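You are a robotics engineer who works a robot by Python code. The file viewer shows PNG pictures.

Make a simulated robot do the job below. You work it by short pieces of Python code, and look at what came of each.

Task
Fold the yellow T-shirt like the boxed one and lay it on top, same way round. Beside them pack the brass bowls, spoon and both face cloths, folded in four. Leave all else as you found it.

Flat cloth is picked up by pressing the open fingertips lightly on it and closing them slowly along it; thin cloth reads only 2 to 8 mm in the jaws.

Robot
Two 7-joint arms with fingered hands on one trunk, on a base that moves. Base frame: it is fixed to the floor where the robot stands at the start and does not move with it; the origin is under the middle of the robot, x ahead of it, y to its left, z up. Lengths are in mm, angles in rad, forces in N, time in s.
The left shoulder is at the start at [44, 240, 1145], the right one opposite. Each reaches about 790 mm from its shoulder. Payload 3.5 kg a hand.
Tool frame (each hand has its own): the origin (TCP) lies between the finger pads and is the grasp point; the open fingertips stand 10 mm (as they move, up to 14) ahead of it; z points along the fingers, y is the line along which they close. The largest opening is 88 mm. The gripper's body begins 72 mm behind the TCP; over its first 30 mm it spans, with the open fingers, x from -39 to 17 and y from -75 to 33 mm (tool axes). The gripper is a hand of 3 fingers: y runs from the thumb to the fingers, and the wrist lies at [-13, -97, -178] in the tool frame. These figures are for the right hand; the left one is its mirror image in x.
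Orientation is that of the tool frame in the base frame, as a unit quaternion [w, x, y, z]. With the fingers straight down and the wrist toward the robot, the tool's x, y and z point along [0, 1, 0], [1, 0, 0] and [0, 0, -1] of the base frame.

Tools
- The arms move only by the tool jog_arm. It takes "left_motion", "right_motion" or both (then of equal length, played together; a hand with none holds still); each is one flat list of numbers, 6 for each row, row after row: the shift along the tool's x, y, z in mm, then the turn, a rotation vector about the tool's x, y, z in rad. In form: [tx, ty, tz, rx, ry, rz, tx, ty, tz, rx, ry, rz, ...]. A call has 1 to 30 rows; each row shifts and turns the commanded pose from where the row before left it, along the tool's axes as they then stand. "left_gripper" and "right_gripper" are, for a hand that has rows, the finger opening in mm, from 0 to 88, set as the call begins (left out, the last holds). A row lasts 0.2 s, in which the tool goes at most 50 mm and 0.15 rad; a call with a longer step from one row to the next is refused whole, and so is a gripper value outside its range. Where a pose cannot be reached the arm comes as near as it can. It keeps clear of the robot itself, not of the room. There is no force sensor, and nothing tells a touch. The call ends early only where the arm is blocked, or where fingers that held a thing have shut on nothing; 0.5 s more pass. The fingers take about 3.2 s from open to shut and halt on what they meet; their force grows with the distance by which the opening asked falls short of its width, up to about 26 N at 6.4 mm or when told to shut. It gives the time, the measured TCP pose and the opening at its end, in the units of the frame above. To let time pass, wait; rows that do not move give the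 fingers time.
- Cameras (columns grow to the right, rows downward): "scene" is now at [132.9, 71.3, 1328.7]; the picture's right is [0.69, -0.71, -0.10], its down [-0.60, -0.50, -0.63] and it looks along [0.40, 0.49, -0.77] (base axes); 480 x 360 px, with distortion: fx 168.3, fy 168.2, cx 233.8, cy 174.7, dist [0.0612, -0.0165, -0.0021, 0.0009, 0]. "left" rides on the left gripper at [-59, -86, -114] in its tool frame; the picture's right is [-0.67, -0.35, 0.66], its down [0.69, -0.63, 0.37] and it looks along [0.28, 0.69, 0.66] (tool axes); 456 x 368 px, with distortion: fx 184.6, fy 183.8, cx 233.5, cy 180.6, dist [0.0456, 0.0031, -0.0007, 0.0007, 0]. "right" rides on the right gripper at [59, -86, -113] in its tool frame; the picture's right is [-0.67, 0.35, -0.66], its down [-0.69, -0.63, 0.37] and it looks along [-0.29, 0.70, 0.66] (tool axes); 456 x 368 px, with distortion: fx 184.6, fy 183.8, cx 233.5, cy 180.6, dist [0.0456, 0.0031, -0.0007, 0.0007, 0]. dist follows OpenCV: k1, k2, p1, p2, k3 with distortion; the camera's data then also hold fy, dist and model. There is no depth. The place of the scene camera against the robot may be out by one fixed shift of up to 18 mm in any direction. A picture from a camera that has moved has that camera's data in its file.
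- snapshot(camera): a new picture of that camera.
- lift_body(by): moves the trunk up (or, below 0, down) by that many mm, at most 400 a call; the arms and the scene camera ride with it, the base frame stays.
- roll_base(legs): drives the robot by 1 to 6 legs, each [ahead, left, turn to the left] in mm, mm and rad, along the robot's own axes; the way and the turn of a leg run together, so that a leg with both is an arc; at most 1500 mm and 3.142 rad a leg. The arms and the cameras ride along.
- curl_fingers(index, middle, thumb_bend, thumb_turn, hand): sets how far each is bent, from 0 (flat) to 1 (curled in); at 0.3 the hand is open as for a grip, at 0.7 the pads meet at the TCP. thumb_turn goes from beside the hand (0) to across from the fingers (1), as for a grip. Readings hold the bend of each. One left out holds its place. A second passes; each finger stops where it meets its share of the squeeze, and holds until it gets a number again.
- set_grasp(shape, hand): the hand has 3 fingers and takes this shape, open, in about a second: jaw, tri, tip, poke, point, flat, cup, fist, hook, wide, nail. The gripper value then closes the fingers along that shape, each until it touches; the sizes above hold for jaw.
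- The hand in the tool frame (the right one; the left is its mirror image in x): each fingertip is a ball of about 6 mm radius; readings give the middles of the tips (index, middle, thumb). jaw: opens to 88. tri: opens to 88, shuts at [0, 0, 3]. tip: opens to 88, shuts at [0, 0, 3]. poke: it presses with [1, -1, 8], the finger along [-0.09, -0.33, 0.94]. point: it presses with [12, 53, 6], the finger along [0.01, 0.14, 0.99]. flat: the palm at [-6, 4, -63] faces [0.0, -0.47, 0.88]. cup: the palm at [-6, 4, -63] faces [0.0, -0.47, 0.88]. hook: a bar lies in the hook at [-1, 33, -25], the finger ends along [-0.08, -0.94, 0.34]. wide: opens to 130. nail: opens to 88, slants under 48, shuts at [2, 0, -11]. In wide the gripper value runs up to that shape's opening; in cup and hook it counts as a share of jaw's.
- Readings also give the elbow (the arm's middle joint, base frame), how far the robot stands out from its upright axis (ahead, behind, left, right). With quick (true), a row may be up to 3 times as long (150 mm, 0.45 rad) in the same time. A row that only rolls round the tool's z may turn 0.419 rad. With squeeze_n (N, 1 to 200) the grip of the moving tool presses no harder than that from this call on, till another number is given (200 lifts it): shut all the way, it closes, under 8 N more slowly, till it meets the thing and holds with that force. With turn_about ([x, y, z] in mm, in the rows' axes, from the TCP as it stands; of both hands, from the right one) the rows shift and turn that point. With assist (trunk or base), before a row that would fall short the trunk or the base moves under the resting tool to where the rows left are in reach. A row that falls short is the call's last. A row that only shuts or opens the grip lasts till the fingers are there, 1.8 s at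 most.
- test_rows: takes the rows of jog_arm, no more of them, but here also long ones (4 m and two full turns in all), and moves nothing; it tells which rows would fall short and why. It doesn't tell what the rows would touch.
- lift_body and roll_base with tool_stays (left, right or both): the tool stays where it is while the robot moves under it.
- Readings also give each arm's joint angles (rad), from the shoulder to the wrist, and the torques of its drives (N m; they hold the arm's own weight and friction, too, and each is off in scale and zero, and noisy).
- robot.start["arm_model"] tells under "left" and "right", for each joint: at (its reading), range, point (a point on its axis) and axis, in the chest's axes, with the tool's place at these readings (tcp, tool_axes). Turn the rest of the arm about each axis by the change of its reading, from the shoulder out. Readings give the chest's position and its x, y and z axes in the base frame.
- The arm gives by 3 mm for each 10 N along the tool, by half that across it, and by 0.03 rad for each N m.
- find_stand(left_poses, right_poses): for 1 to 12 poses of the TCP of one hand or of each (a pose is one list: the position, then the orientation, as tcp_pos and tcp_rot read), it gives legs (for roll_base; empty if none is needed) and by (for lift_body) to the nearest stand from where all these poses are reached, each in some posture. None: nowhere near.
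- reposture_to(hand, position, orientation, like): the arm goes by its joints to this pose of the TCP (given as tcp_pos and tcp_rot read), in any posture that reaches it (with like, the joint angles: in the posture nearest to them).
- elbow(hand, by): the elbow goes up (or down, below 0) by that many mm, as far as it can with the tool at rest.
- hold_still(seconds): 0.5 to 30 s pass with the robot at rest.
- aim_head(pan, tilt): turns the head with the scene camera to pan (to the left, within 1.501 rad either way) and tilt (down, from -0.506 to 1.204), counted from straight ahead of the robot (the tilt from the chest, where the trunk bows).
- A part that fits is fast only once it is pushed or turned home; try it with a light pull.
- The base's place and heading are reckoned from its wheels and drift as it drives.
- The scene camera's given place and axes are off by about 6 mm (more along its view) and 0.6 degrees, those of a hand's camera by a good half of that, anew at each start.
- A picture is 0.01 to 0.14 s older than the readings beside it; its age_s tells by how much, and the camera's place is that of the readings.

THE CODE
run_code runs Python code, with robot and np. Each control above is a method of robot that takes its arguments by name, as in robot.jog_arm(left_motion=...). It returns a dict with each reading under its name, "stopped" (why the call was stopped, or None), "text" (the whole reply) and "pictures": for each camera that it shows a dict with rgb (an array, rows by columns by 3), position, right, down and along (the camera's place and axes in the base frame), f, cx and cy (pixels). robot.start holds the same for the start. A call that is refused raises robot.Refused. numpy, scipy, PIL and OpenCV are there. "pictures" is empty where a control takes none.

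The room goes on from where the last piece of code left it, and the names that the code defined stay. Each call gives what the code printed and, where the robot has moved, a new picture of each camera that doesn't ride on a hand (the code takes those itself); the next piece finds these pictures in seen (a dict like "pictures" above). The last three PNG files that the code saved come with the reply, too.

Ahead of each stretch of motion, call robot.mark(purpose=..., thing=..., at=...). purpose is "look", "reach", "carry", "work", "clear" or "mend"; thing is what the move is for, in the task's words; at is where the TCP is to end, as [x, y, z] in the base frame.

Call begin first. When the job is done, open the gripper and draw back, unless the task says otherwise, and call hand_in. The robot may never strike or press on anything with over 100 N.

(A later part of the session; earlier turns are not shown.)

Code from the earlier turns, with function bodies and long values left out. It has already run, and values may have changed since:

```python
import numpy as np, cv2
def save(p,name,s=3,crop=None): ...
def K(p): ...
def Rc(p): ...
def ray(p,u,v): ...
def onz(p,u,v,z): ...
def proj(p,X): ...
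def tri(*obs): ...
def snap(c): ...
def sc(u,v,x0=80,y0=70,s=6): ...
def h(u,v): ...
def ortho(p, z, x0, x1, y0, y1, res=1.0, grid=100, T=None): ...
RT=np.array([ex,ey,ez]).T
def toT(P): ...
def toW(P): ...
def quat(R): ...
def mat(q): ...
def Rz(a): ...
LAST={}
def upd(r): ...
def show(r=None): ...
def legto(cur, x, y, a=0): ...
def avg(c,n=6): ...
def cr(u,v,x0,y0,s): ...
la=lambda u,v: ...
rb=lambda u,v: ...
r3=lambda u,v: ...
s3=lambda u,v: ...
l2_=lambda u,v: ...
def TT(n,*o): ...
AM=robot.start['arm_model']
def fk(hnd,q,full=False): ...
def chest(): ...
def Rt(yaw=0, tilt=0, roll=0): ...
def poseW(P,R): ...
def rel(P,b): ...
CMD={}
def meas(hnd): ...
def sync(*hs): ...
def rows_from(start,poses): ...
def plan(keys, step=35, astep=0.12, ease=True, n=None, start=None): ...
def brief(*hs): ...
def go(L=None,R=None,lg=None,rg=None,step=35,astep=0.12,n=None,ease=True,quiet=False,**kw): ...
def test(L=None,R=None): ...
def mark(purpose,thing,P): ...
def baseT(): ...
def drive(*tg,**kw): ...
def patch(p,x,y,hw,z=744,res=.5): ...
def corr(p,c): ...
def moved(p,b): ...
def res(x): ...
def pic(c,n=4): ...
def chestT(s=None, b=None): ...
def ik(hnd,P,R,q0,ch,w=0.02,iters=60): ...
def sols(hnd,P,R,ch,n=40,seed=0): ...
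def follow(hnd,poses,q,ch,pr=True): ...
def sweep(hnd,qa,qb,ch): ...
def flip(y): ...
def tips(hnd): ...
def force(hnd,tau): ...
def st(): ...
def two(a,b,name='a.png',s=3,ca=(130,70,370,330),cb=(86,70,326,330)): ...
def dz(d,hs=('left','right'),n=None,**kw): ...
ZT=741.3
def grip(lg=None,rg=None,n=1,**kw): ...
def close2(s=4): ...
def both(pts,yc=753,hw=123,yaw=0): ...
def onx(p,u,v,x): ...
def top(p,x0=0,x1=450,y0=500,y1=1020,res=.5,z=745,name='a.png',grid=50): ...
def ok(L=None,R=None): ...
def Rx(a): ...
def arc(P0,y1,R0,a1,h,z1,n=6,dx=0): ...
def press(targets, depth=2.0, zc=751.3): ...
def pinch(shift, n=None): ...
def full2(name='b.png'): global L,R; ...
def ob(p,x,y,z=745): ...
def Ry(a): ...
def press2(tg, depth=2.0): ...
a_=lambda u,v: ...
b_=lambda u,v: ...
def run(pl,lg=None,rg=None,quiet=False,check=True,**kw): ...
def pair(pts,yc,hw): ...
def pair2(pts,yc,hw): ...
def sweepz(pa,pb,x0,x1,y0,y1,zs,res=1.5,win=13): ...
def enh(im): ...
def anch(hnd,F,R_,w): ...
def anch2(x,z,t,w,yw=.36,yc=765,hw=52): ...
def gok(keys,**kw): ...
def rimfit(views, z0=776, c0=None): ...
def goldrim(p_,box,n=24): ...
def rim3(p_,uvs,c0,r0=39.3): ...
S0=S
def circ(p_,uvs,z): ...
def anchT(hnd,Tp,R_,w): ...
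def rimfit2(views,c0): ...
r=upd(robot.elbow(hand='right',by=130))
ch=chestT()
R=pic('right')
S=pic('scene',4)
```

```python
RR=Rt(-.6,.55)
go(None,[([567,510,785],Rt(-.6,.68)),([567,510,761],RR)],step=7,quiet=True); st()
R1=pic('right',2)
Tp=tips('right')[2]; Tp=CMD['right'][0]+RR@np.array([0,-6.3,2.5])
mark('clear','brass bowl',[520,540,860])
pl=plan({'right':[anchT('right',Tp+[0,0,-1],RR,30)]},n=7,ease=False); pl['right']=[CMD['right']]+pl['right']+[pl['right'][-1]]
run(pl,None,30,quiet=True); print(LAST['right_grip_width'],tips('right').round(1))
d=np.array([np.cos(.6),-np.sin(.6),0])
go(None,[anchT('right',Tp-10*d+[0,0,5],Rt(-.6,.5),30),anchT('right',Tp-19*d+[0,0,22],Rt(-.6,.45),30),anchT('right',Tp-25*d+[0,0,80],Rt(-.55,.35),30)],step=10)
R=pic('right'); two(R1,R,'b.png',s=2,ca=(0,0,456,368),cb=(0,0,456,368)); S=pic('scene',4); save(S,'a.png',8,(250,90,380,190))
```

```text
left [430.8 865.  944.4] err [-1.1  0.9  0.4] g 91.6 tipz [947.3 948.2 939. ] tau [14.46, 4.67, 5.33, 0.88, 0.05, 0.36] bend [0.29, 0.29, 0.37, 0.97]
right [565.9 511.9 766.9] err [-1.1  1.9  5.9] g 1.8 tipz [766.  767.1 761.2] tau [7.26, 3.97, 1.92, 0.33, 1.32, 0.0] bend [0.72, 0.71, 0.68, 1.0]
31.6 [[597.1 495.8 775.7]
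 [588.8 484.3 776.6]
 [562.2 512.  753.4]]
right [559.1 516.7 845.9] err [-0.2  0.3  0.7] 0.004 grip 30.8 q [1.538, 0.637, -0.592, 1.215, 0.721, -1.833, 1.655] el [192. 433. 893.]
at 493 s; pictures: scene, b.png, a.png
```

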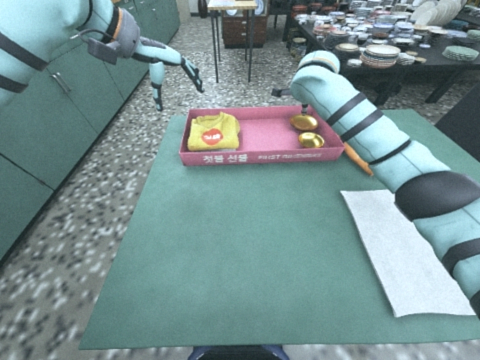

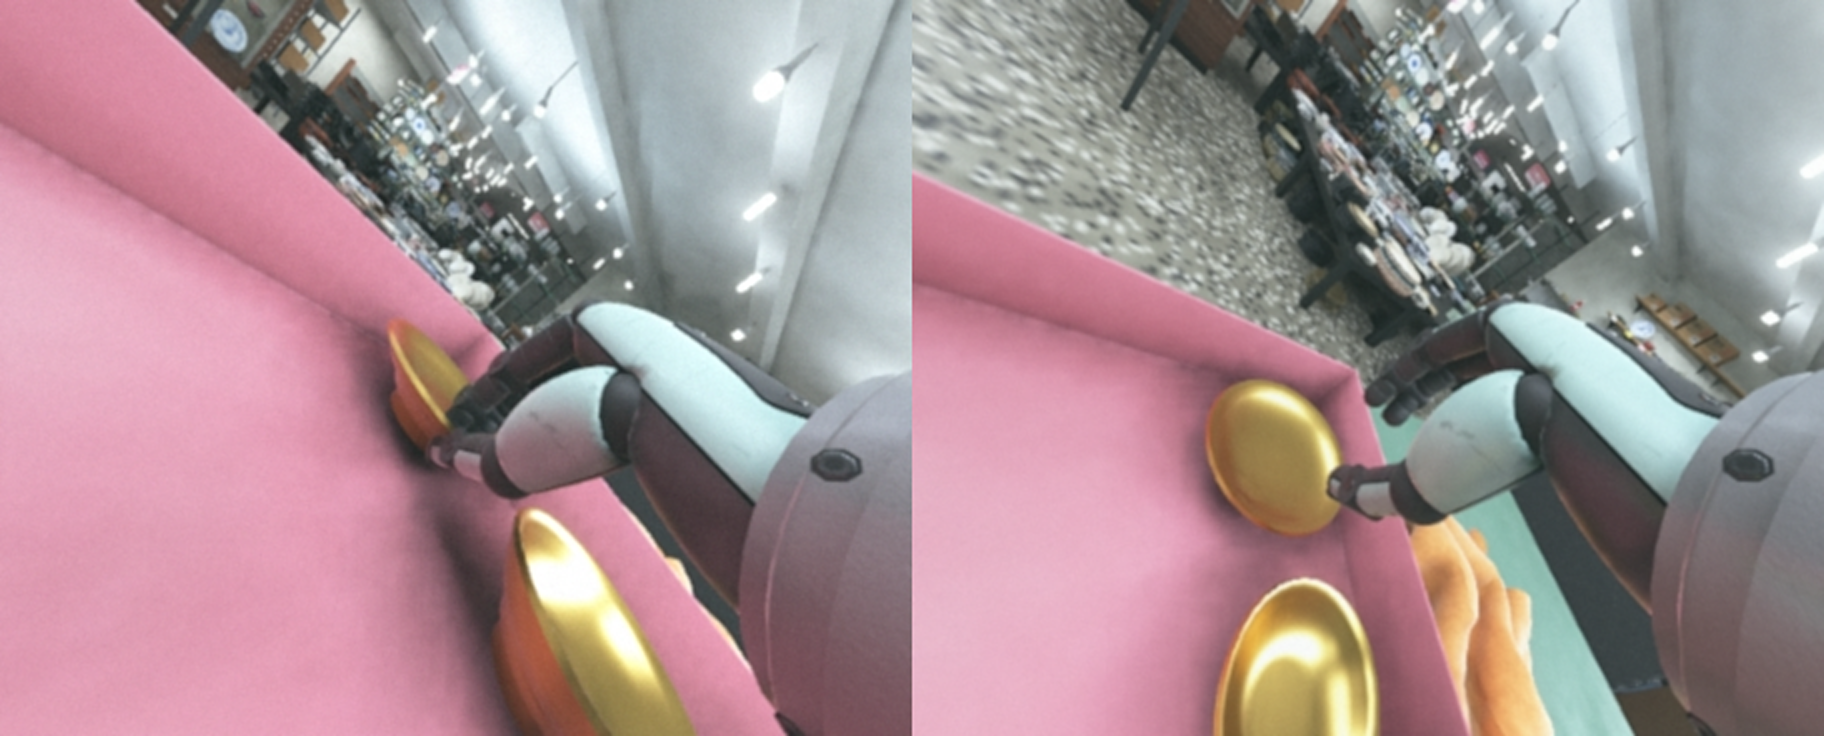

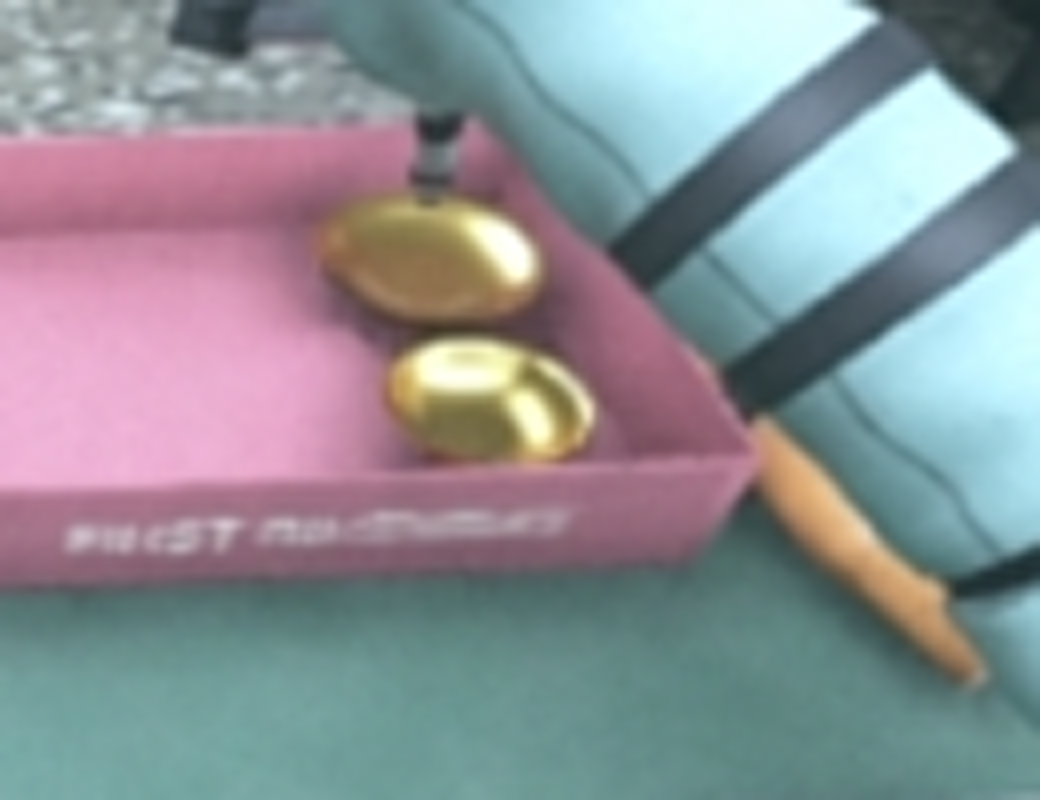

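```python
for nm,uv in (('end',(60+1396/4,40+473/4)),('neck',(60+1540/4,40+683/4)),('tip',(60+1603/4,40+752/4)),('blockFL',(60+1402/4,40+552/4)),('blockFR',(60+1482/4,40+552/4)),('blockNL',(60+1478/4,40+672/4)),('blockNR',(60+1565/4,40+668/4))):
    print(nm,[toT(onz(S0,*uv,z)).round(0) for z in (755,762)])
ch=chestT()
follow('right',[CMD['right'],([420,300,880],Rt(-1.1,.1)),([290,85,830],Rt(-1.57,0)),([290,85,765],Rt(-1.57,0)),([350,350,880],Rt(-.7,0)),([462,660,830],Rt(0,0)),([462,660,752],Rt(0,-.1))],np.array(LAST['right_joint angles']),ch)
```

```text
end [array([330.,  84., 755.]), array([325.,  93., 762.])]
neck [array([219.,  85., 755.]), array([216.,  94., 762.])]
tip [array([190.,  79., 755.]), array([188.,  88., 762.])]
blockFL [array([284., 106., 755.]), array([279., 114., 762.])]
blockFR [array([283.,  70., 755.]), array([279.,  79., 762.])]
blockNL [array([224., 107., 755.]), array([221., 115., 762.])]
blockNR [array([226.,  71., 755.]), array([223.,  80., 762.])]
  right [559. 516. 845.] [ 1.54  0.63 -0.6   1.2   0.71 -1.82  1.65] 0.0 0.0 [196. 433. 891.]
  right [420 300 880] [ 1.26  0.79  0.05  1.5   1.18 -2.78  2.1 ] 0.0 0.0 [148. 352. 855.]
  right [290  85 830] [ 0.85  1.11  0.39  1.35  1.15 -2.53  2.02] 0.0 0.0 [ 45. 254. 856.]
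  right [290  85 765] [ 0.72  1.07  0.35  1.35  1.05 -2.31  1.98] 0.2 0.0 [ 22. 254. 831.]
  right [350 350 880] [ 1.07  1.09 -0.01  1.9   1.94 -2.86  2.3 ] 0.1 0.0 [ 88. 277. 872.]
  right [462 660 830] [ 1.43  0.32 -0.26  1.45  1.04 -2.21  1.34] 0.1 0.0 [185. 503. 836.]
  right [462 660 752] [ 1.35  0.32 -0.32  1.35  0.98 -2.04  1.26] 0.2 0.0 [172. 498. 813.]
at 493 s; pictures: none, as the robot has not moved
```

```python
st()
```

```text
left [431.8 864.  944.1] err [-0.  -0.1  0.1] g 91.6 tipz [947.  947.9 938.7] tau [14.89, 5.12, 5.6, 1.48, 0.06, 0.36] bend [0.29, 0.29, 0.37, 0.97]
right [559.1 516.7 845.9] err [-0.2  0.3  0.7] g 30.8 tipz [849.7 850.7 835.5] tau [13.77, 6.22, 3.54, 2.77, -0.4, -0.06] bend [0.56, 0.56, 0.56, 1.0]
at 493 s; pictures: none, as the robot has not moved
```

```python
S=pic('scene'); save(S,'a.png',2.5)
full2()
im=top(S,0,720,0,1000,1.0,z=745,name='c.png',grid=100)
print(baseT(), LAST['right_elbow'] if 'right_elbow' in LAST else LAST.keys())
```

```text
(np.float64(-239.0550028592739), np.float64(742.0760039294846), 0.006000000000000005) [261.0, 811.0, 893.0]
at 493 s; pictures: a.png, b.png, c.png
```

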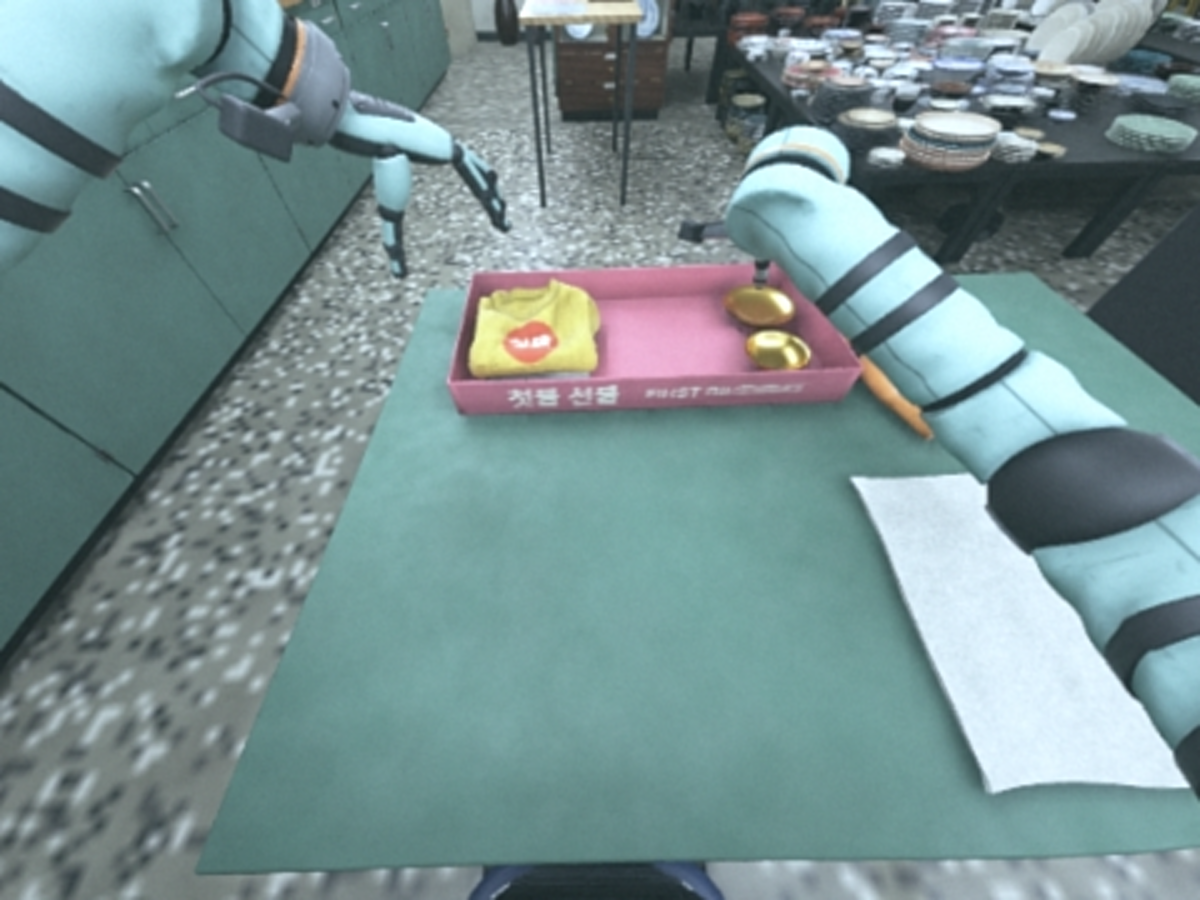

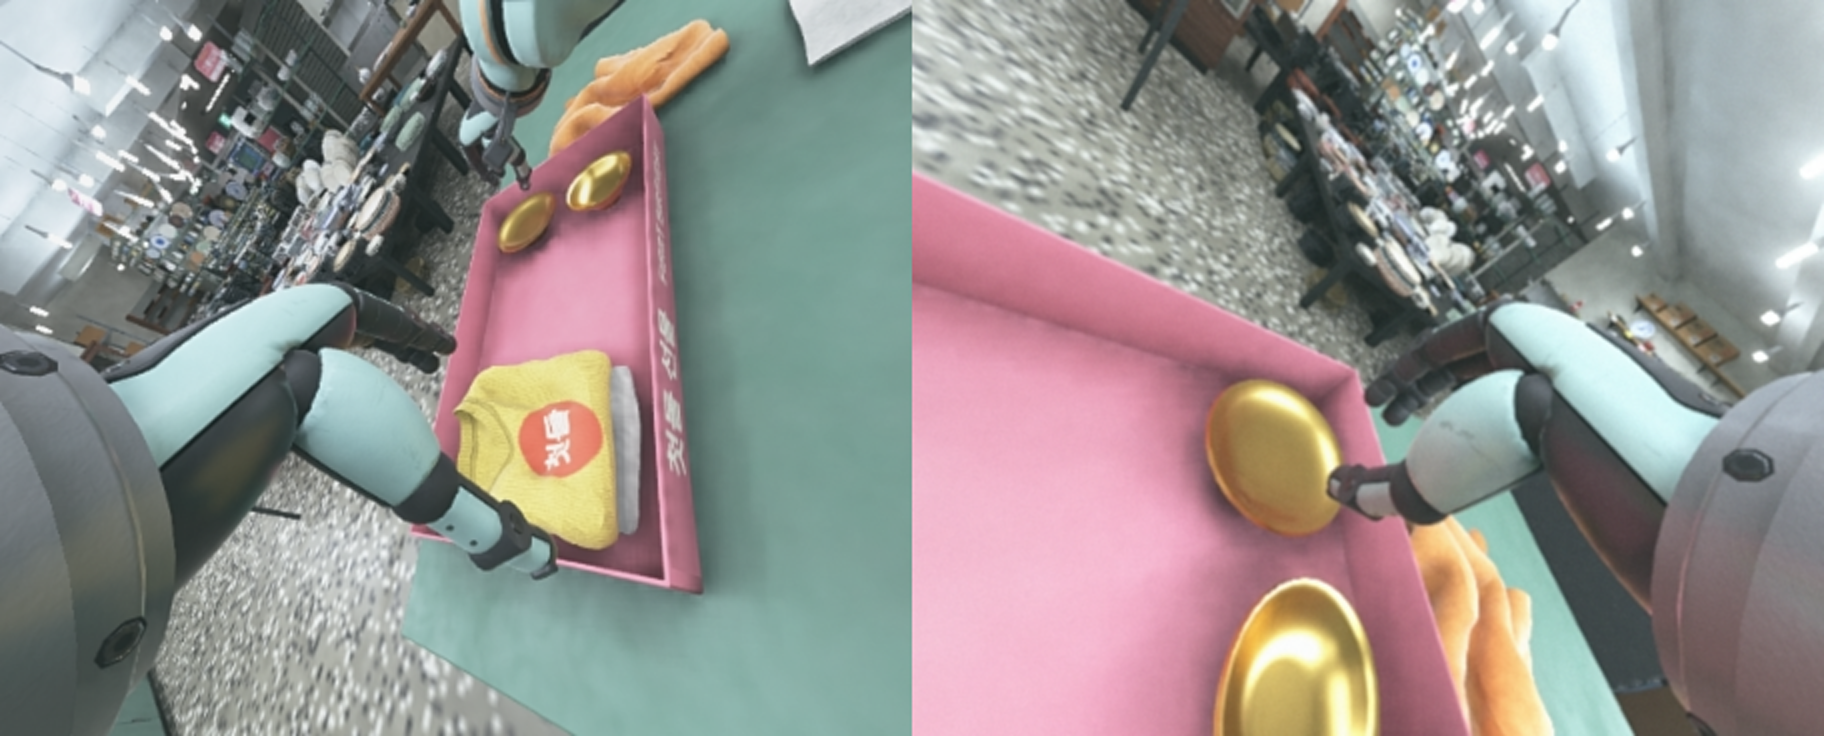

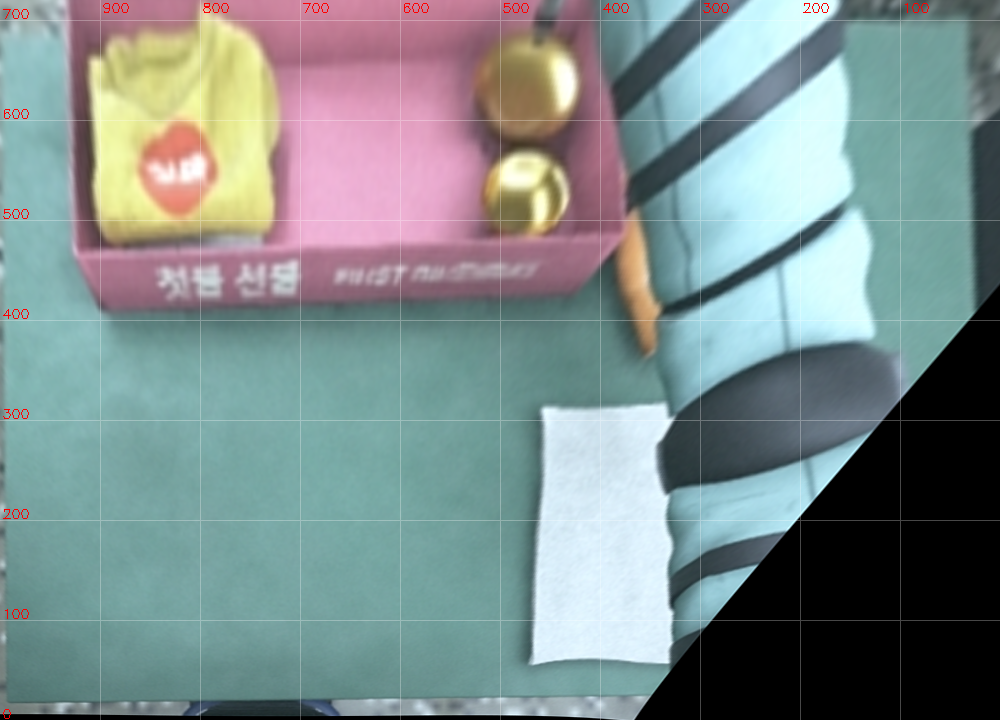

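```python
print(np.round(AM['right']['range'],2)); brief(); print(LAST['stands out'])
q0=np.array(LAST['right_joint angles'])
for by,bx in ((742,-239),(650,-239),(600,-260)):
    ch=chestT(-155,(bx,by,0))
    for yaw in (-1.57,1.57):
        print('base',bx,by,'yaw',yaw)
        ps=[CMD['right'] if by==742 else (CMD['right'][0]+[bx+239,by-742,0],CMD['right'][1]),((430,300,880),Rt(yaw*.5 if yaw>0 else -1.0,0.1)),((292,88,830),Rt(yaw,0)),((292,88,758),Rt(yaw,0)),((292,88,840),Rt(yaw,0)),((400,400,860),Rt(yaw/2,0)),((465,660 if yaw<0 else 595,830),Rt(0,0)),((465,660 if yaw<0 else 595,752),Rt(0,0))]
        follow('right',ps,q0,ch)
```

```text
[[-1.15  2.97]
 [-0.4   2.57]
 [-2.57  2.57]
 [ 0.03  2.51]
 [-2.86  2.86]
 [-2.86  2.86]
 [-3.    3.  ]]
left [431.8 864.  944.1] err [-0.  -0.1  0.1] 0.001 grip 91.6 q [1.744, 0.99, -0.728, 1.442, 2.018, -1.548, 0.372] el [ 169. 1127.  985.]
right [559.1 516.7 845.9] err [-0.2  0.3  0.7] 0.004 grip 30.8 q [1.538, 0.637, -0.592, 1.215, 0.721, -1.833, 1.655] el [192. 433. 893.]
[830.0, 260.0, 460.0, 390.0]
base -239 742 yaw -1.57
  right [559. 516. 845.] [ 1.55  0.62 -0.61  1.17  0.7  -1.79  1.65] 0.2 0.001 [193. 435. 894.]
  right [430 300 880] [ 1.27  0.89 -0.06  1.47  1.19 -2.55  1.95] 0.0 0.0 [137. 332. 872.]
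  right [292  88 830] [ 0.86  1.13  0.33  1.33  1.18 -2.52  2.05] 0.0 0.0 [ 41. 252. 862.]
  right [292  88 758] [ 0.72  1.08  0.29  1.34  1.07 -2.27  2.  ] 0.2 0.0 [ 18. 252. 835.]
  right [292  88 840] [ 0.89  1.13  0.34  1.33  1.2  -2.55  2.06] 0.3 0.001 [ 44. 252. 866.]
  right [400 400 860] [ 1.24  0.9  -0.21  1.72  1.75 -2.86  2.37] 0.0 0.0 [133. 329. 866.]
  right [465 660 830] [ 1.46  0.37 -0.33  1.41  1.08 -2.14  1.35] 0.0 0.0 [186. 492. 849.]
  right [465 660 752] [ 1.33  0.38 -0.42  1.41  0.93 -1.91  1.28] 0.2 0.001 [167. 479. 813.]
base -239 742 yaw 1.57
  right [559. 516. 845.] [ 1.55  0.62 -0.61  1.17  0.7  -1.79  1.65] 0.2 0.001 [193. 435. 894.]
  right [430 300 880] [ 1.32  1.24 -0.26  0.98  2.22 -1.8  -0.25] 0.0 0.0 [ 97. 270. 943.]
  right [292  88 830] [ 1.62  1.22  1.6   0.21  0.83 -2.86 -0.84] 47.1 0.134 [  64.  248. 1005.]
  right [292  88 758] [ 1.37  1.27  0.85  0.04  1.07 -2.42 -1.52] 57.1 0.172 [ 79. 257. 933.]
  right [292  88 840] [ 1.64  1.35  1.48  0.03  0.71 -2.84 -1.01] 50.2 0.36 [ 86. 261. 989.]
  right [400 400 860] [ 1.94  0.12  1.53  1.48  0.42 -2.76 -0.5 ] 0.0 0.0 [206. 564. 959.]
  right [465 595 830] [ 1.57 -0.29  0.77  1.51  0.02 -1.99  0.34] 0.1 0.0 [141. 655. 847.]
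  right [465 595 752] [ 1.38 -0.3   0.7   1.5   0.02 -1.8   0.29] 0.3 0.0 [119. 645. 801.]
base -239 650 yaw -1.57
  right [559. 424. 845.] [ 1.55  0.62 -0.61  1.17  0.7  -1.79  1.65] 0.2 0.001 [193. 343. 894.]
  right [430 300 880] [ 1.34  0.45  0.14  1.55  0.9  -2.86  1.98] 0.1 0.001 [172. 353. 831.]
  right [292  88 830] [ 1.1   0.58  0.66  1.65  0.65 -2.86  1.88] 0.1 0.0 [119. 284. 791.]
  right [292  88 758] [ 0.84  0.68  0.48  1.64  0.94 -2.78  2.16] 0.0 0.0 [ 58. 243. 762.]
  right [292  88 840] [ 1.13  0.57  0.67  1.64  0.63 -2.86  1.85] 0.2 0.001 [126. 287. 797.]
  right [400 400 860] [ 1.35  0.05  0.31  1.73  0.58 -2.85  1.66] 0.1 0.0 [157. 465. 803.]
  right [465 660 830] [ 1.61  0.23 -0.48  1.2   1.01 -2.04  1.44] 0.1 0.0 [195. 457. 880.]
  right [465 660 752] [ 1.49  0.24 -0.58  1.2   0.89 -1.84  1.4 ] 0.2 0.001 [182. 446. 843.]
base -239 650 yaw 1.57
  right [559. 424. 845.] [ 1.55  0.62 -0.61  1.17  0.7  -1.79  1.65] 0.2 0.001 [193. 343. 894.]
  right [430 300 880] [ 1.27  1.2  -0.29  1.3   2.11 -1.67 -0.01] 0.0 0.0 [ 99. 182. 927.]
  right [292  88 830] [ 1.35  1.37 -0.46  0.54  2.86 -2.82 -0.66] 33.1 0.185 [ 78. 163. 967.]
  right [292  88 758] [ 1.15  1.21 -0.03  0.55  2.65 -2.78 -0.77] 0.0 0.0 [ 81. 170. 914.]
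  right [292  88 840] [ 1.4   1.39 -0.56  0.53  2.86 -2.82 -0.66] 44.9 0.251 [ 78. 163. 977.]
  right [400 400 860] [ 1.26  0.5   0.3   1.6   1.9  -2.67  0.68] 0.2 0.001 [157. 328. 817.]
  right [465 595 830] [ 1.45  0.03  0.01  1.36  0.66 -2.18  1.09] 0.1 0.0 [166. 487. 827.]
  right [465 595 752] [ 1.29  0.07 -0.1   1.35  0.59 -1.95  1.05] 0.2 0.0 [146. 466. 788.]
base -260 600 yaw -1.57
  right [538. 374. 845.] [ 1.55  0.62 -0.61  1.17  0.7  -1.79  1.65] 0.2 0.001 [172. 293. 894.]
  right [430 300 880] [ 1.42  0.4   0.04  1.44  0.91 -2.86  2.1 ] 0.1 0.001 [162. 328. 846.]
  right [292  88 830] [ 1.18  0.43  0.63  1.67  0.49 -2.86  1.88] 0.0 0.0 [118. 280. 790.]
  right [292  88 758] [ 0.95  0.49  0.49  1.67  0.74 -2.82  2.12] 0.0 0.0 [ 69. 248. 751.]
  right [292  88 840] [ 1.21  0.43  0.64  1.67  0.46 -2.86  1.85] 0.1 0.001 [124. 283. 797.]
  right [400 400 860] [ 1.41  0.03  0.2   1.59  0.61 -2.84  1.81] 0.2 0.001 [141. 428. 817.]
  right [465 660 830] [ 1.79  0.14 -0.59  0.86  0.97 -1.79  1.36] 0.2 0.0 [174. 452. 925.]
  right [465 660 752] [ 1.67  0.12 -0.68  0.85  0.87 -1.62  1.34] 0.2 0.0 [167. 447. 887.]
base -260 600 yaw 1.57
  right [538. 374. 845.] [ 1.55  0.62 -0.61  1.17  0.7  -1.79  1.65] 0.2 0.001 [172. 293. 894.]
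  right [430 300 880] [ 1.37  1.1  -0.36  1.3   2.01 -1.65  0.07] 0.4 0.001 [104. 157. 924.]
  right [292  88 830] [ 1.21  1.32 -0.27  0.81  2.86 -2.65 -0.57] 8.0 0.045 [ 51. 110. 942.]
  right [292  88 758] [ 1.06  1.2  -0.09  0.81  2.65 -2.54 -0.74] 0.3 0.0 [ 49. 117. 896.]
  right [292  88 840] [ 1.25  1.35 -0.32  0.81  2.86 -2.66 -0.56] 14.8 0.082 [ 51. 110. 950.]
  right [400 400 860] [ 1.35  0.9  -0.33  1.54  1.84 -1.84  0.46] 0.1 0.0 [129. 199. 888.]
  right [465 595 830] [ 1.72  0.38 -0.73  1.12  1.19 -1.84  1.44] 0.1 0.0 [186. 378. 919.]
  right [465 595 752] [ 1.6   0.36 -0.81  1.11  1.05 -1.66  1.41] 0.2 0.001 [177. 373. 881.]
at 493 s; pictures: none, as the robot has not moved
```

```python
mark('reach','spoon',(294,88,758))
go(None,[((470,370,885),Rt(-0.95,0.15)),((330,130,850),Rt(-1.5,0.0)),((296,90,815),Rt(-1.57,0))],rg=36,step=45)
R1=pic('right'); save(R1,'a.png',2.5)
im=top(R1,150,400,0,200,0.25,z=758,name='b.png',grid=20)
```

```text
right [296.   89.5 814.8] err [-0.  -0.5 -0.2] 0.004 grip 35.6 q [0.836, 1.105, 0.361, 1.344, 1.148, -2.487, 2.032] el [ 38. 256. 854.]
at 497 s; pictures: scene, a.png, b.png
```

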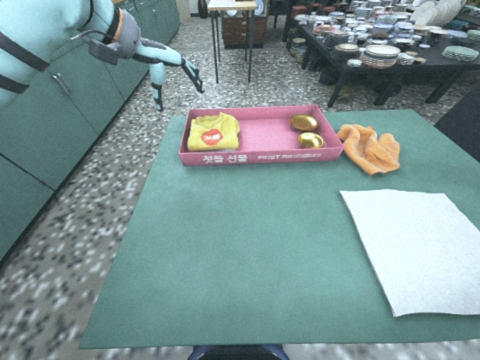

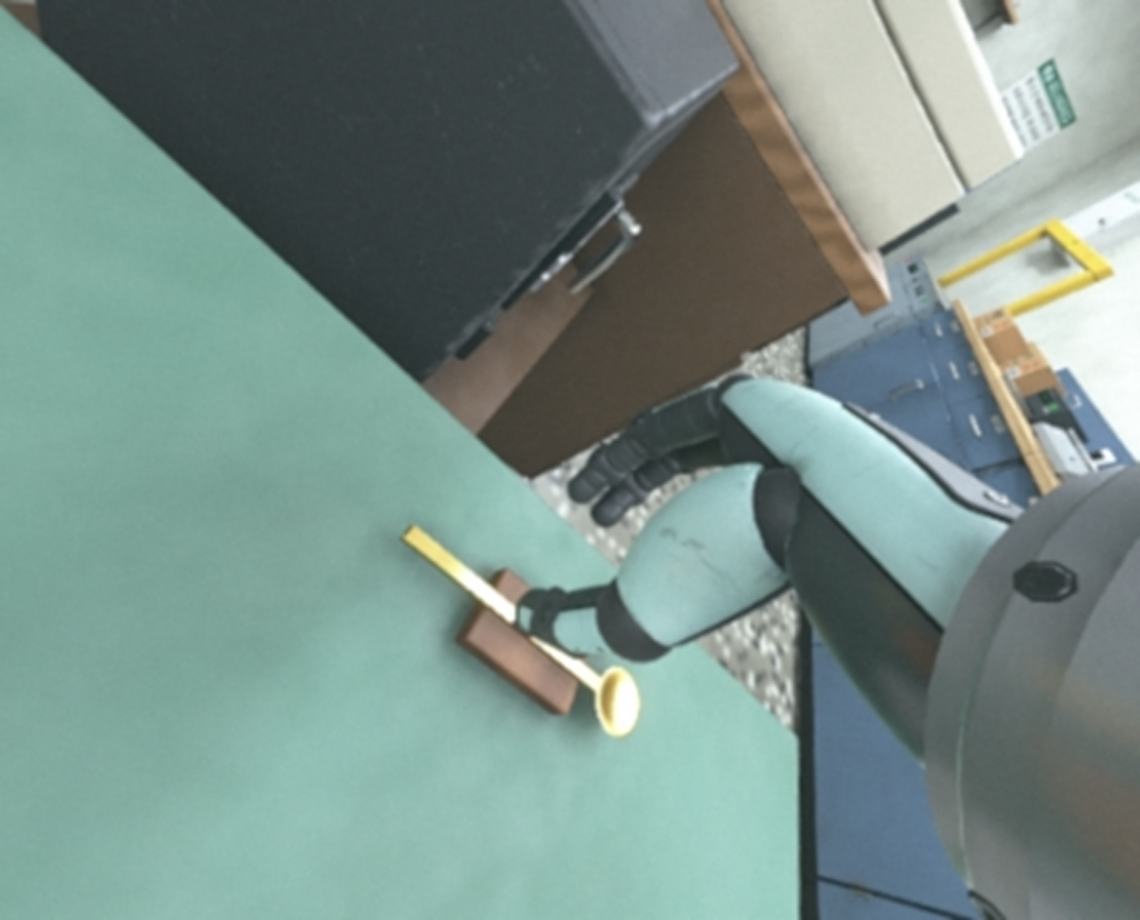

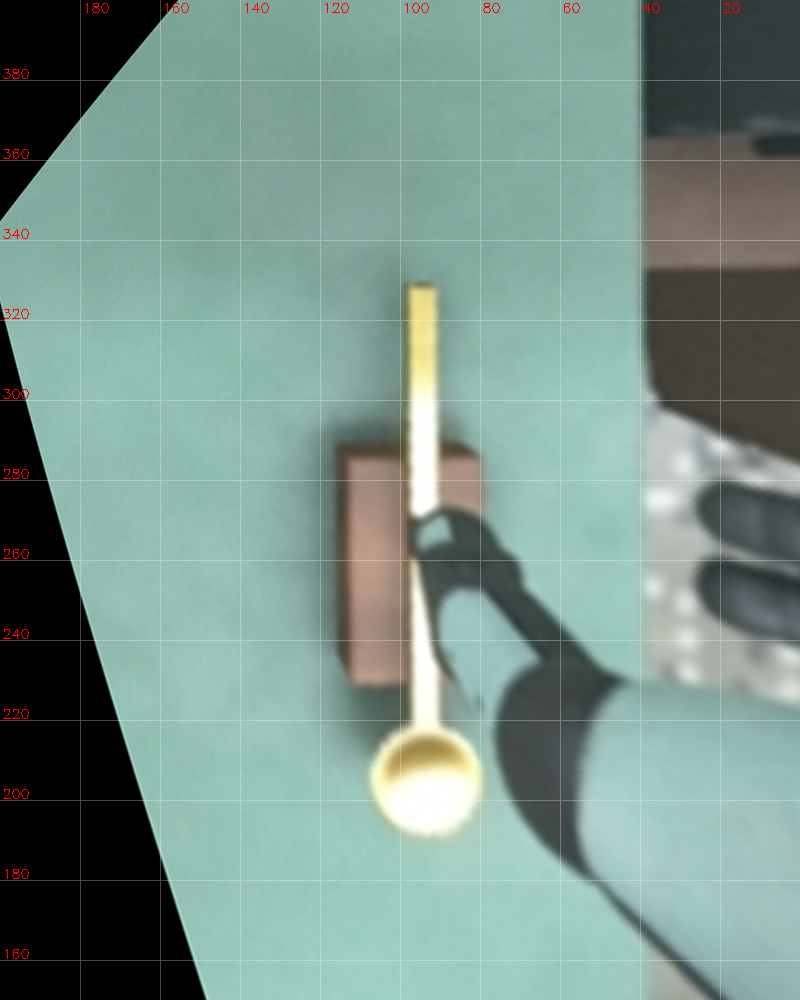

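```python
R1=pic('right',10); save(R1,'a.png',9,(150,200,270,305))
print(toT(R1['position']))
```

```text
[355.131  174.5677 931.6444]
at 497 s; pictures: a.png
```

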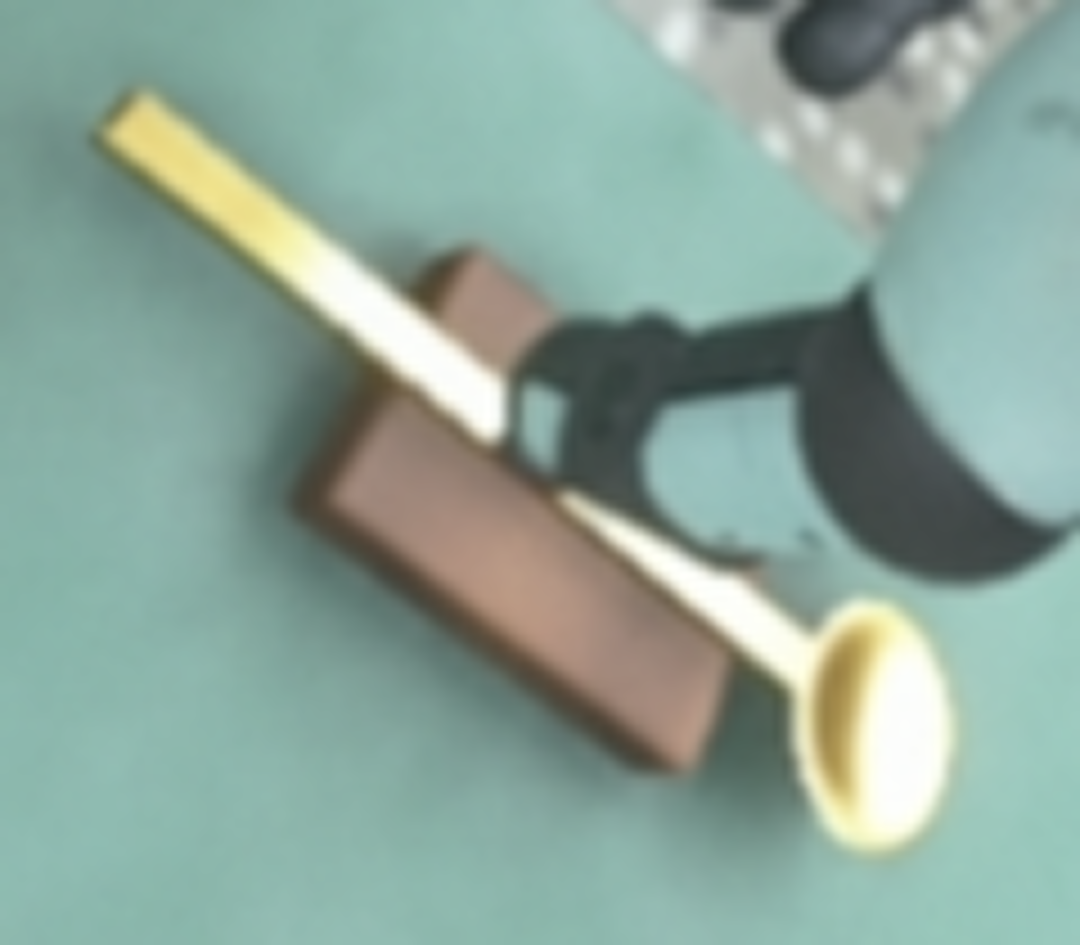

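```python
f=lambda u,v:(150+(u+.5)/9-.5,200+(v+.5)/9-.5)
C=toT(R1['position'])
for b,t in (((293,503),(325,497)),((640,771),(690,770))):
    B=toT(onz(R1,*f(*b),ZT)); Tt=toT(onz(R1,*f(*t),ZT))
    k=np.linalg.norm((B-C)[:2])/np.linalg.norm((Tt-C)[:2]); print(B.round(1),C[2]-(C[2]-ZT)*k)
for z in (752,755,758):
    print(z,[toT(onz(R1,*f(*p),z)).round(1).tolist() for p in ((100,132),(145,90),(400,380),(425,315),(875,725),(325,497),(478,248),(690,770))])
```

```text
[ 198.3  310.9 -190.3] 741.8504696527405
[ 140.5  311.  -190.3] 744.2648052993852
752 [[244.0, 296.3, -179.6], [243.1, 289.4, -179.6], [198.9, 296.9, -179.6], [200.3, 288.9, -179.6], [115.9, 292.3, -179.6], [199.6, 312.1, -179.6], [198.8, 277.8, -179.6], [141.2, 311.1, -179.6]]
755 [[244.4, 297.6, -176.6], [243.6, 290.9, -176.6], [200.1, 298.2, -176.6], [201.5, 290.3, -176.6], [118.5, 293.7, -176.6], [200.8, 313.2, -176.6], [200.0, 279.4, -176.6], [143.4, 312.2, -176.6]]
758 [[244.9, 299.0, -173.6], [244.1, 292.3, -173.6], [201.3, 299.5, -173.6], [202.7, 291.8, -173.6], [121.1, 295.1, -173.6], [202.0, 314.2, -173.6], [201.2, 281.1, -173.6], [145.6, 313.3, -173.6]]
at 497 s; pictures: none, as the robot has not moved
```

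```python
print(C)
import types
used=set()
for n_,v_ in list(globals().items()):
    if isinstance(v_,types.FunctionType) and v_.__globals__ is globals():
        def names(co):
            s=set(co.co_names)
            for c_ in co.co_consts:
                if isinstance(c_,types.CodeType): s|=names(c_)
            return s
        used|={x for x in names(v_.__code__) if x in globals() and not isinstance(globals()[x],(types.FunctionType,types.ModuleType))}
print(sorted(used))
```

```text
[355.131  174.5677 931.6444]
['AM', 'C', 'CAL', 'CMD', 'L', 'L2', 'LAST', 'OBS', 'PchipInterpolator', 'R', 'R2', 'RD', 'RT', 'Rot', 'S', 'S2', 'Slerp', 'ZT', 'allv', 'fn', 'r_', 'robot', 'th', 'x']
at 497 s; pictures: none, as the robot has not moved
```

```python
camT=C.copy(); C=np.array(R1['position'],float)-RT@camT; print(C); C_SAVE=C.copy()
brief('right')
f_=lambda u,v:(150+(u+.5)/9-.5,200+(v+.5)/9-.5)
for b_,t_ in (((293,503),(325,497)),((640,771),(690,770))):
    B_=toT(onz(R1,*f_(*b_),ZT)); Tt=toT(onz(R1,*f_(*t_),ZT))
    k_=np.linalg.norm((B_-camT)[:2])/np.linalg.norm((Tt-camT)[:2]); print(B_.round(1),camT[2]-(camT[2]-ZT)*k_)
for z_ in (752,755,758):
    print(z_,[toT(onz(R1,*f_(*p_),z_)).round(1).tolist() for p_ in ((100,132),(145,90),(400,380),(425,315),(875,725),(325,497),(478,248),(690,770))])
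```

```text
[213. 340.   0.]
right [296.   89.5 814.8] err [-0.  -0.5 -0.2] 0.004 grip 35.6 q [0.836, 1.105, 0.361, 1.344, 1.148, -2.487, 2.032] el [ 38. 256. 854.]
[282.2 109.6 741.3] 748.8038392324213
[224.4 109.6 741.3] 751.1391823310321
752 [[327.9, 95.0, 752.0], [327.0, 88.1, 752.0], [282.8, 95.6, 752.0], [284.2, 87.6, 752.0], [199.8, 91.0, 752.0], [283.5, 110.8, 752.0], [282.7, 76.5, 752.0], [225.1, 109.8, 752.0]]
755 [[328.3, 96.3, 755.0], [327.5, 89.5, 755.0], [284.0, 96.9, 755.0], [285.4, 89.0, 755.0], [202.4, 92.4, 755.0], [284.7, 111.9, 755.0], [283.9, 78.1, 755.0], [227.3, 110.9, 755.0]]
758 [[328.8, 97.6, 758.0], [328.0, 91.0, 758.0], [285.2, 98.2, 758.0], [286.6, 90.5, 758.0], [205.0, 93.8, 758.0], [285.9, 112.9, 758.0], [285.1, 79.8, 758.0], [229.4, 111.9, 758.0]]
at 497 s; pictures: none, as the robot has not moved
```

```python
mark('reach','spoon',(301,92,753))
go(None,[((301,92,775),Rt(-1.57,0)),((301,92,757),Rt(-1.57,0))],rg=26,step=15)
R2_=pic('right',8); save(R2_,'a.png',5,(130,130,350,310)); st()
```

```text
right [300.9  92.4 756.7] err [-0.1  0.4 -0.3] 0.004 grip 26.8 q [0.747, 1.063, 0.304, 1.332, 1.047, -2.288, 1.997] el [ 25. 259. 833.]
left [431.7 862.8 944.3] err [-0.2 -1.3  0.3] g 91.6 tipz [947.2 948.1 938.9] tau [14.85, 4.87, 5.65, 0.94, 0.03, 0.35] bend [0.29, 0.29, 0.37, 0.97]
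right [300.9  92.4 756.7] err [-0.1  0.4 -0.3] g 26.8 tipz [752.  753.7 754.8] tau [7.62, 14.66, 2.79, 2.7, -0.39, -0.08] bend [0.58, 0.58, 0.57, 1.0]
at 498 s; pictures: scene, a.png
```

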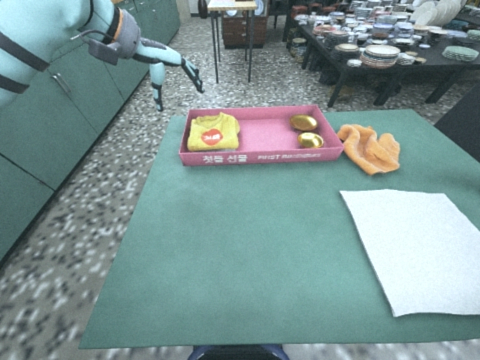

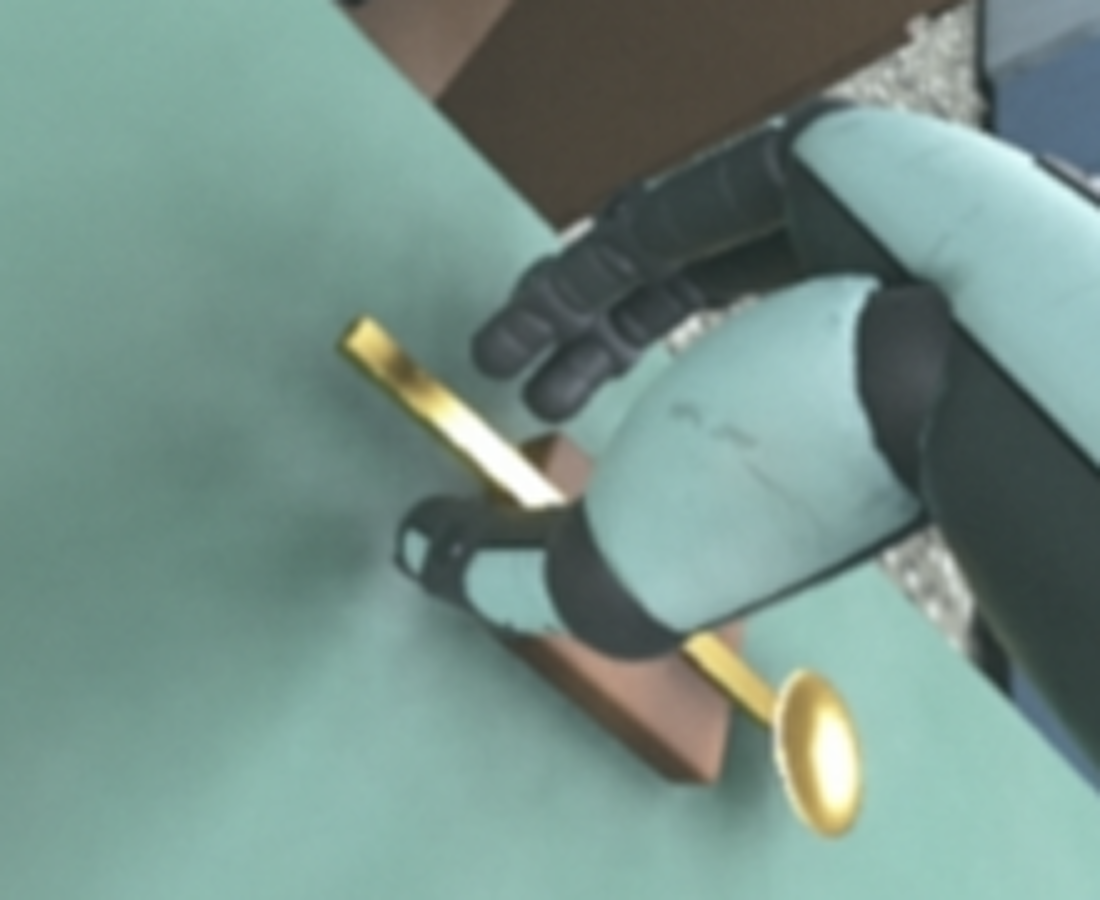

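```python
g_=lambda u,v:(130+(u+.5)/5-.5,130+(v+.5)/5-.5)
TT('end L',(R1,*f_(100,132)),(R2_,*g_(342,343)))
TT('end R',(R1,*f_(145,90)),(R2_,*g_(365,315)))
TT('blk FR',(R1,*f_(478,248)),(R2_,*g_(561,434)))
TT('blk NL',(R1,*f_(690,770)),(R2_,*g_(715,782)))
TT('blk NLb',(R1,*f_(640,771)),(R2_,*g_(675,780)))
TT('bowl',(R1,*f_(875,725)),(R2_,*g_(817,753)))
print(tips('right'))
```

```text
end L [327.9  95.9 753.9] [0.3, 0.3]
end R [327.2  89.  753.7] [0.1, 0.1]
blk FR [282.1  76.2 751.1] [0.3, 0.3]
blk NL [225.1 110.  752.2] [0.2, 0.2]
blk NLb [226.3 110.6 744.1] [0.0, 0.0]
bowl [202.2  92.5 754.9] [0.2, 0.2]
[[306.2442  72.8307 752.026 ]
 [291.2431  73.2214 753.7181]
 [300.4356 111.8191 754.7763]]
at 498 s; pictures: none, as the robot has not moved
```

```python
go(None,[((301,92,753),Rt(-1.57,0.02))],quiet=True)
grip(None,0); st()
mark('carry','spoon',(465,660,753))
go(None,[((301,92,790),Rt(-1.57,0.02))],step=12)
R3_=pic('right',6); save(R3_,'a.png',4,(120,120,360,330)); st()
```

```text
left [431.7 862.8 944.2] err [-0.1 -1.3  0.2] g 91.6 tipz [947.1 948.  938.8] tau [15.08, 5.05, 5.53, 1.1, 0.03, 0.35] bend [0.29, 0.29, 0.37, 0.97]
right [301.4  91.8 752.7] err [ 0.4 -0.2 -0.3] g 0.0 tipz [751.  751.6 753.8] tau [7.23, 14.69, 3.03, 3.01, -0.35, -0.06] bend [0.72, 0.72, 0.7, 1.0]
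right [300.8  91.5 789.8] err [-0.2 -0.5 -0.2] 0.001 grip 0.0 q [0.794, 1.094, 0.316, 1.351, 1.1, -2.395, 2.028] el [ 32. 256. 845.]
left [431.8 862.7 944.1] err [-0.1 -1.5  0.1] g 91.6 tipz [947.  947.9 938.7] tau [15.04, 5.63, 5.73, 1.19, 0.05, 0.39] bend [0.29, 0.29, 0.37, 0.97]
right [300.8  91.5 789.8] err [-0.2 -0.5 -0.2] g 0.0 tipz [788.3 786.3 789.5] tau [7.67, 14.87, 3.06, 3.07, -0.34, -0.06] bend [0.72, 0.71, 0.74, 1.0]
at 502 s; pictures: scene, a.png
```

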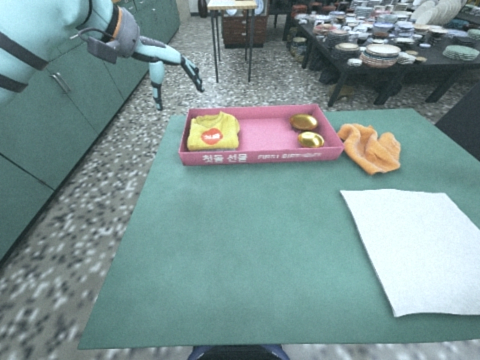

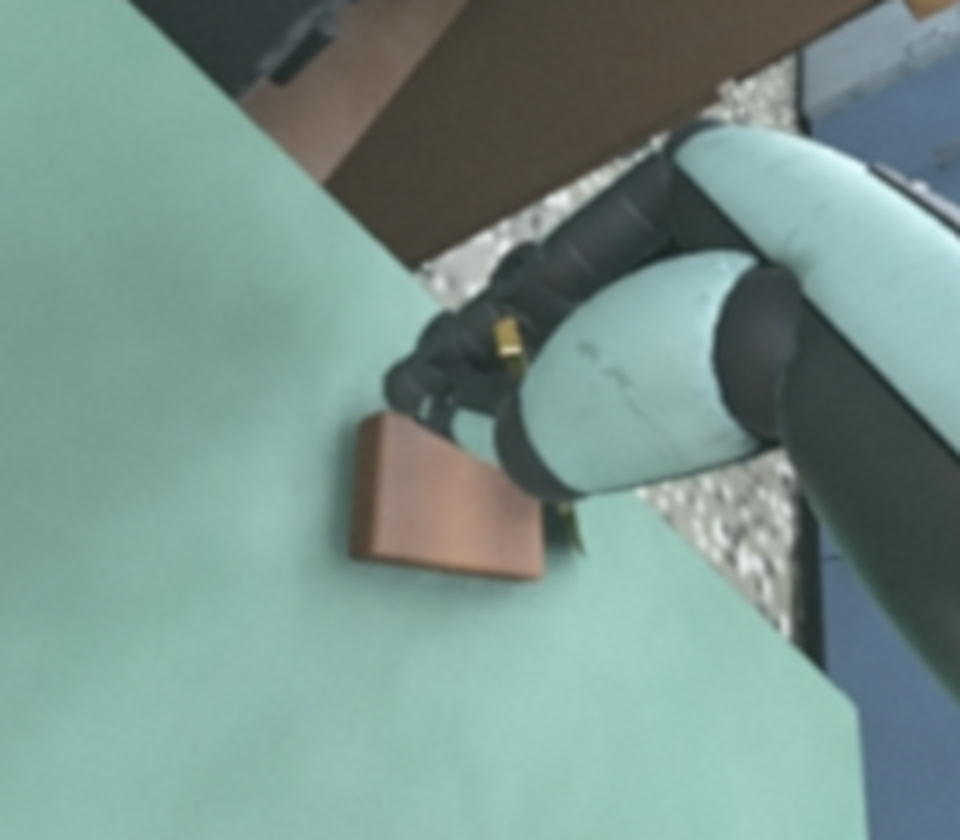

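```python
R3_=pic('right',10); save(R3_,'a.png',9,(195,180,305,280))
im=top(R3_,180,360,20,180,0.2,z=751.5,name='b.png',grid=20)
Lp=pic('left',8); save(Lp,'c.png',2.5)
```

```text
at 502 s; pictures: a.png, b.png, c.png
```

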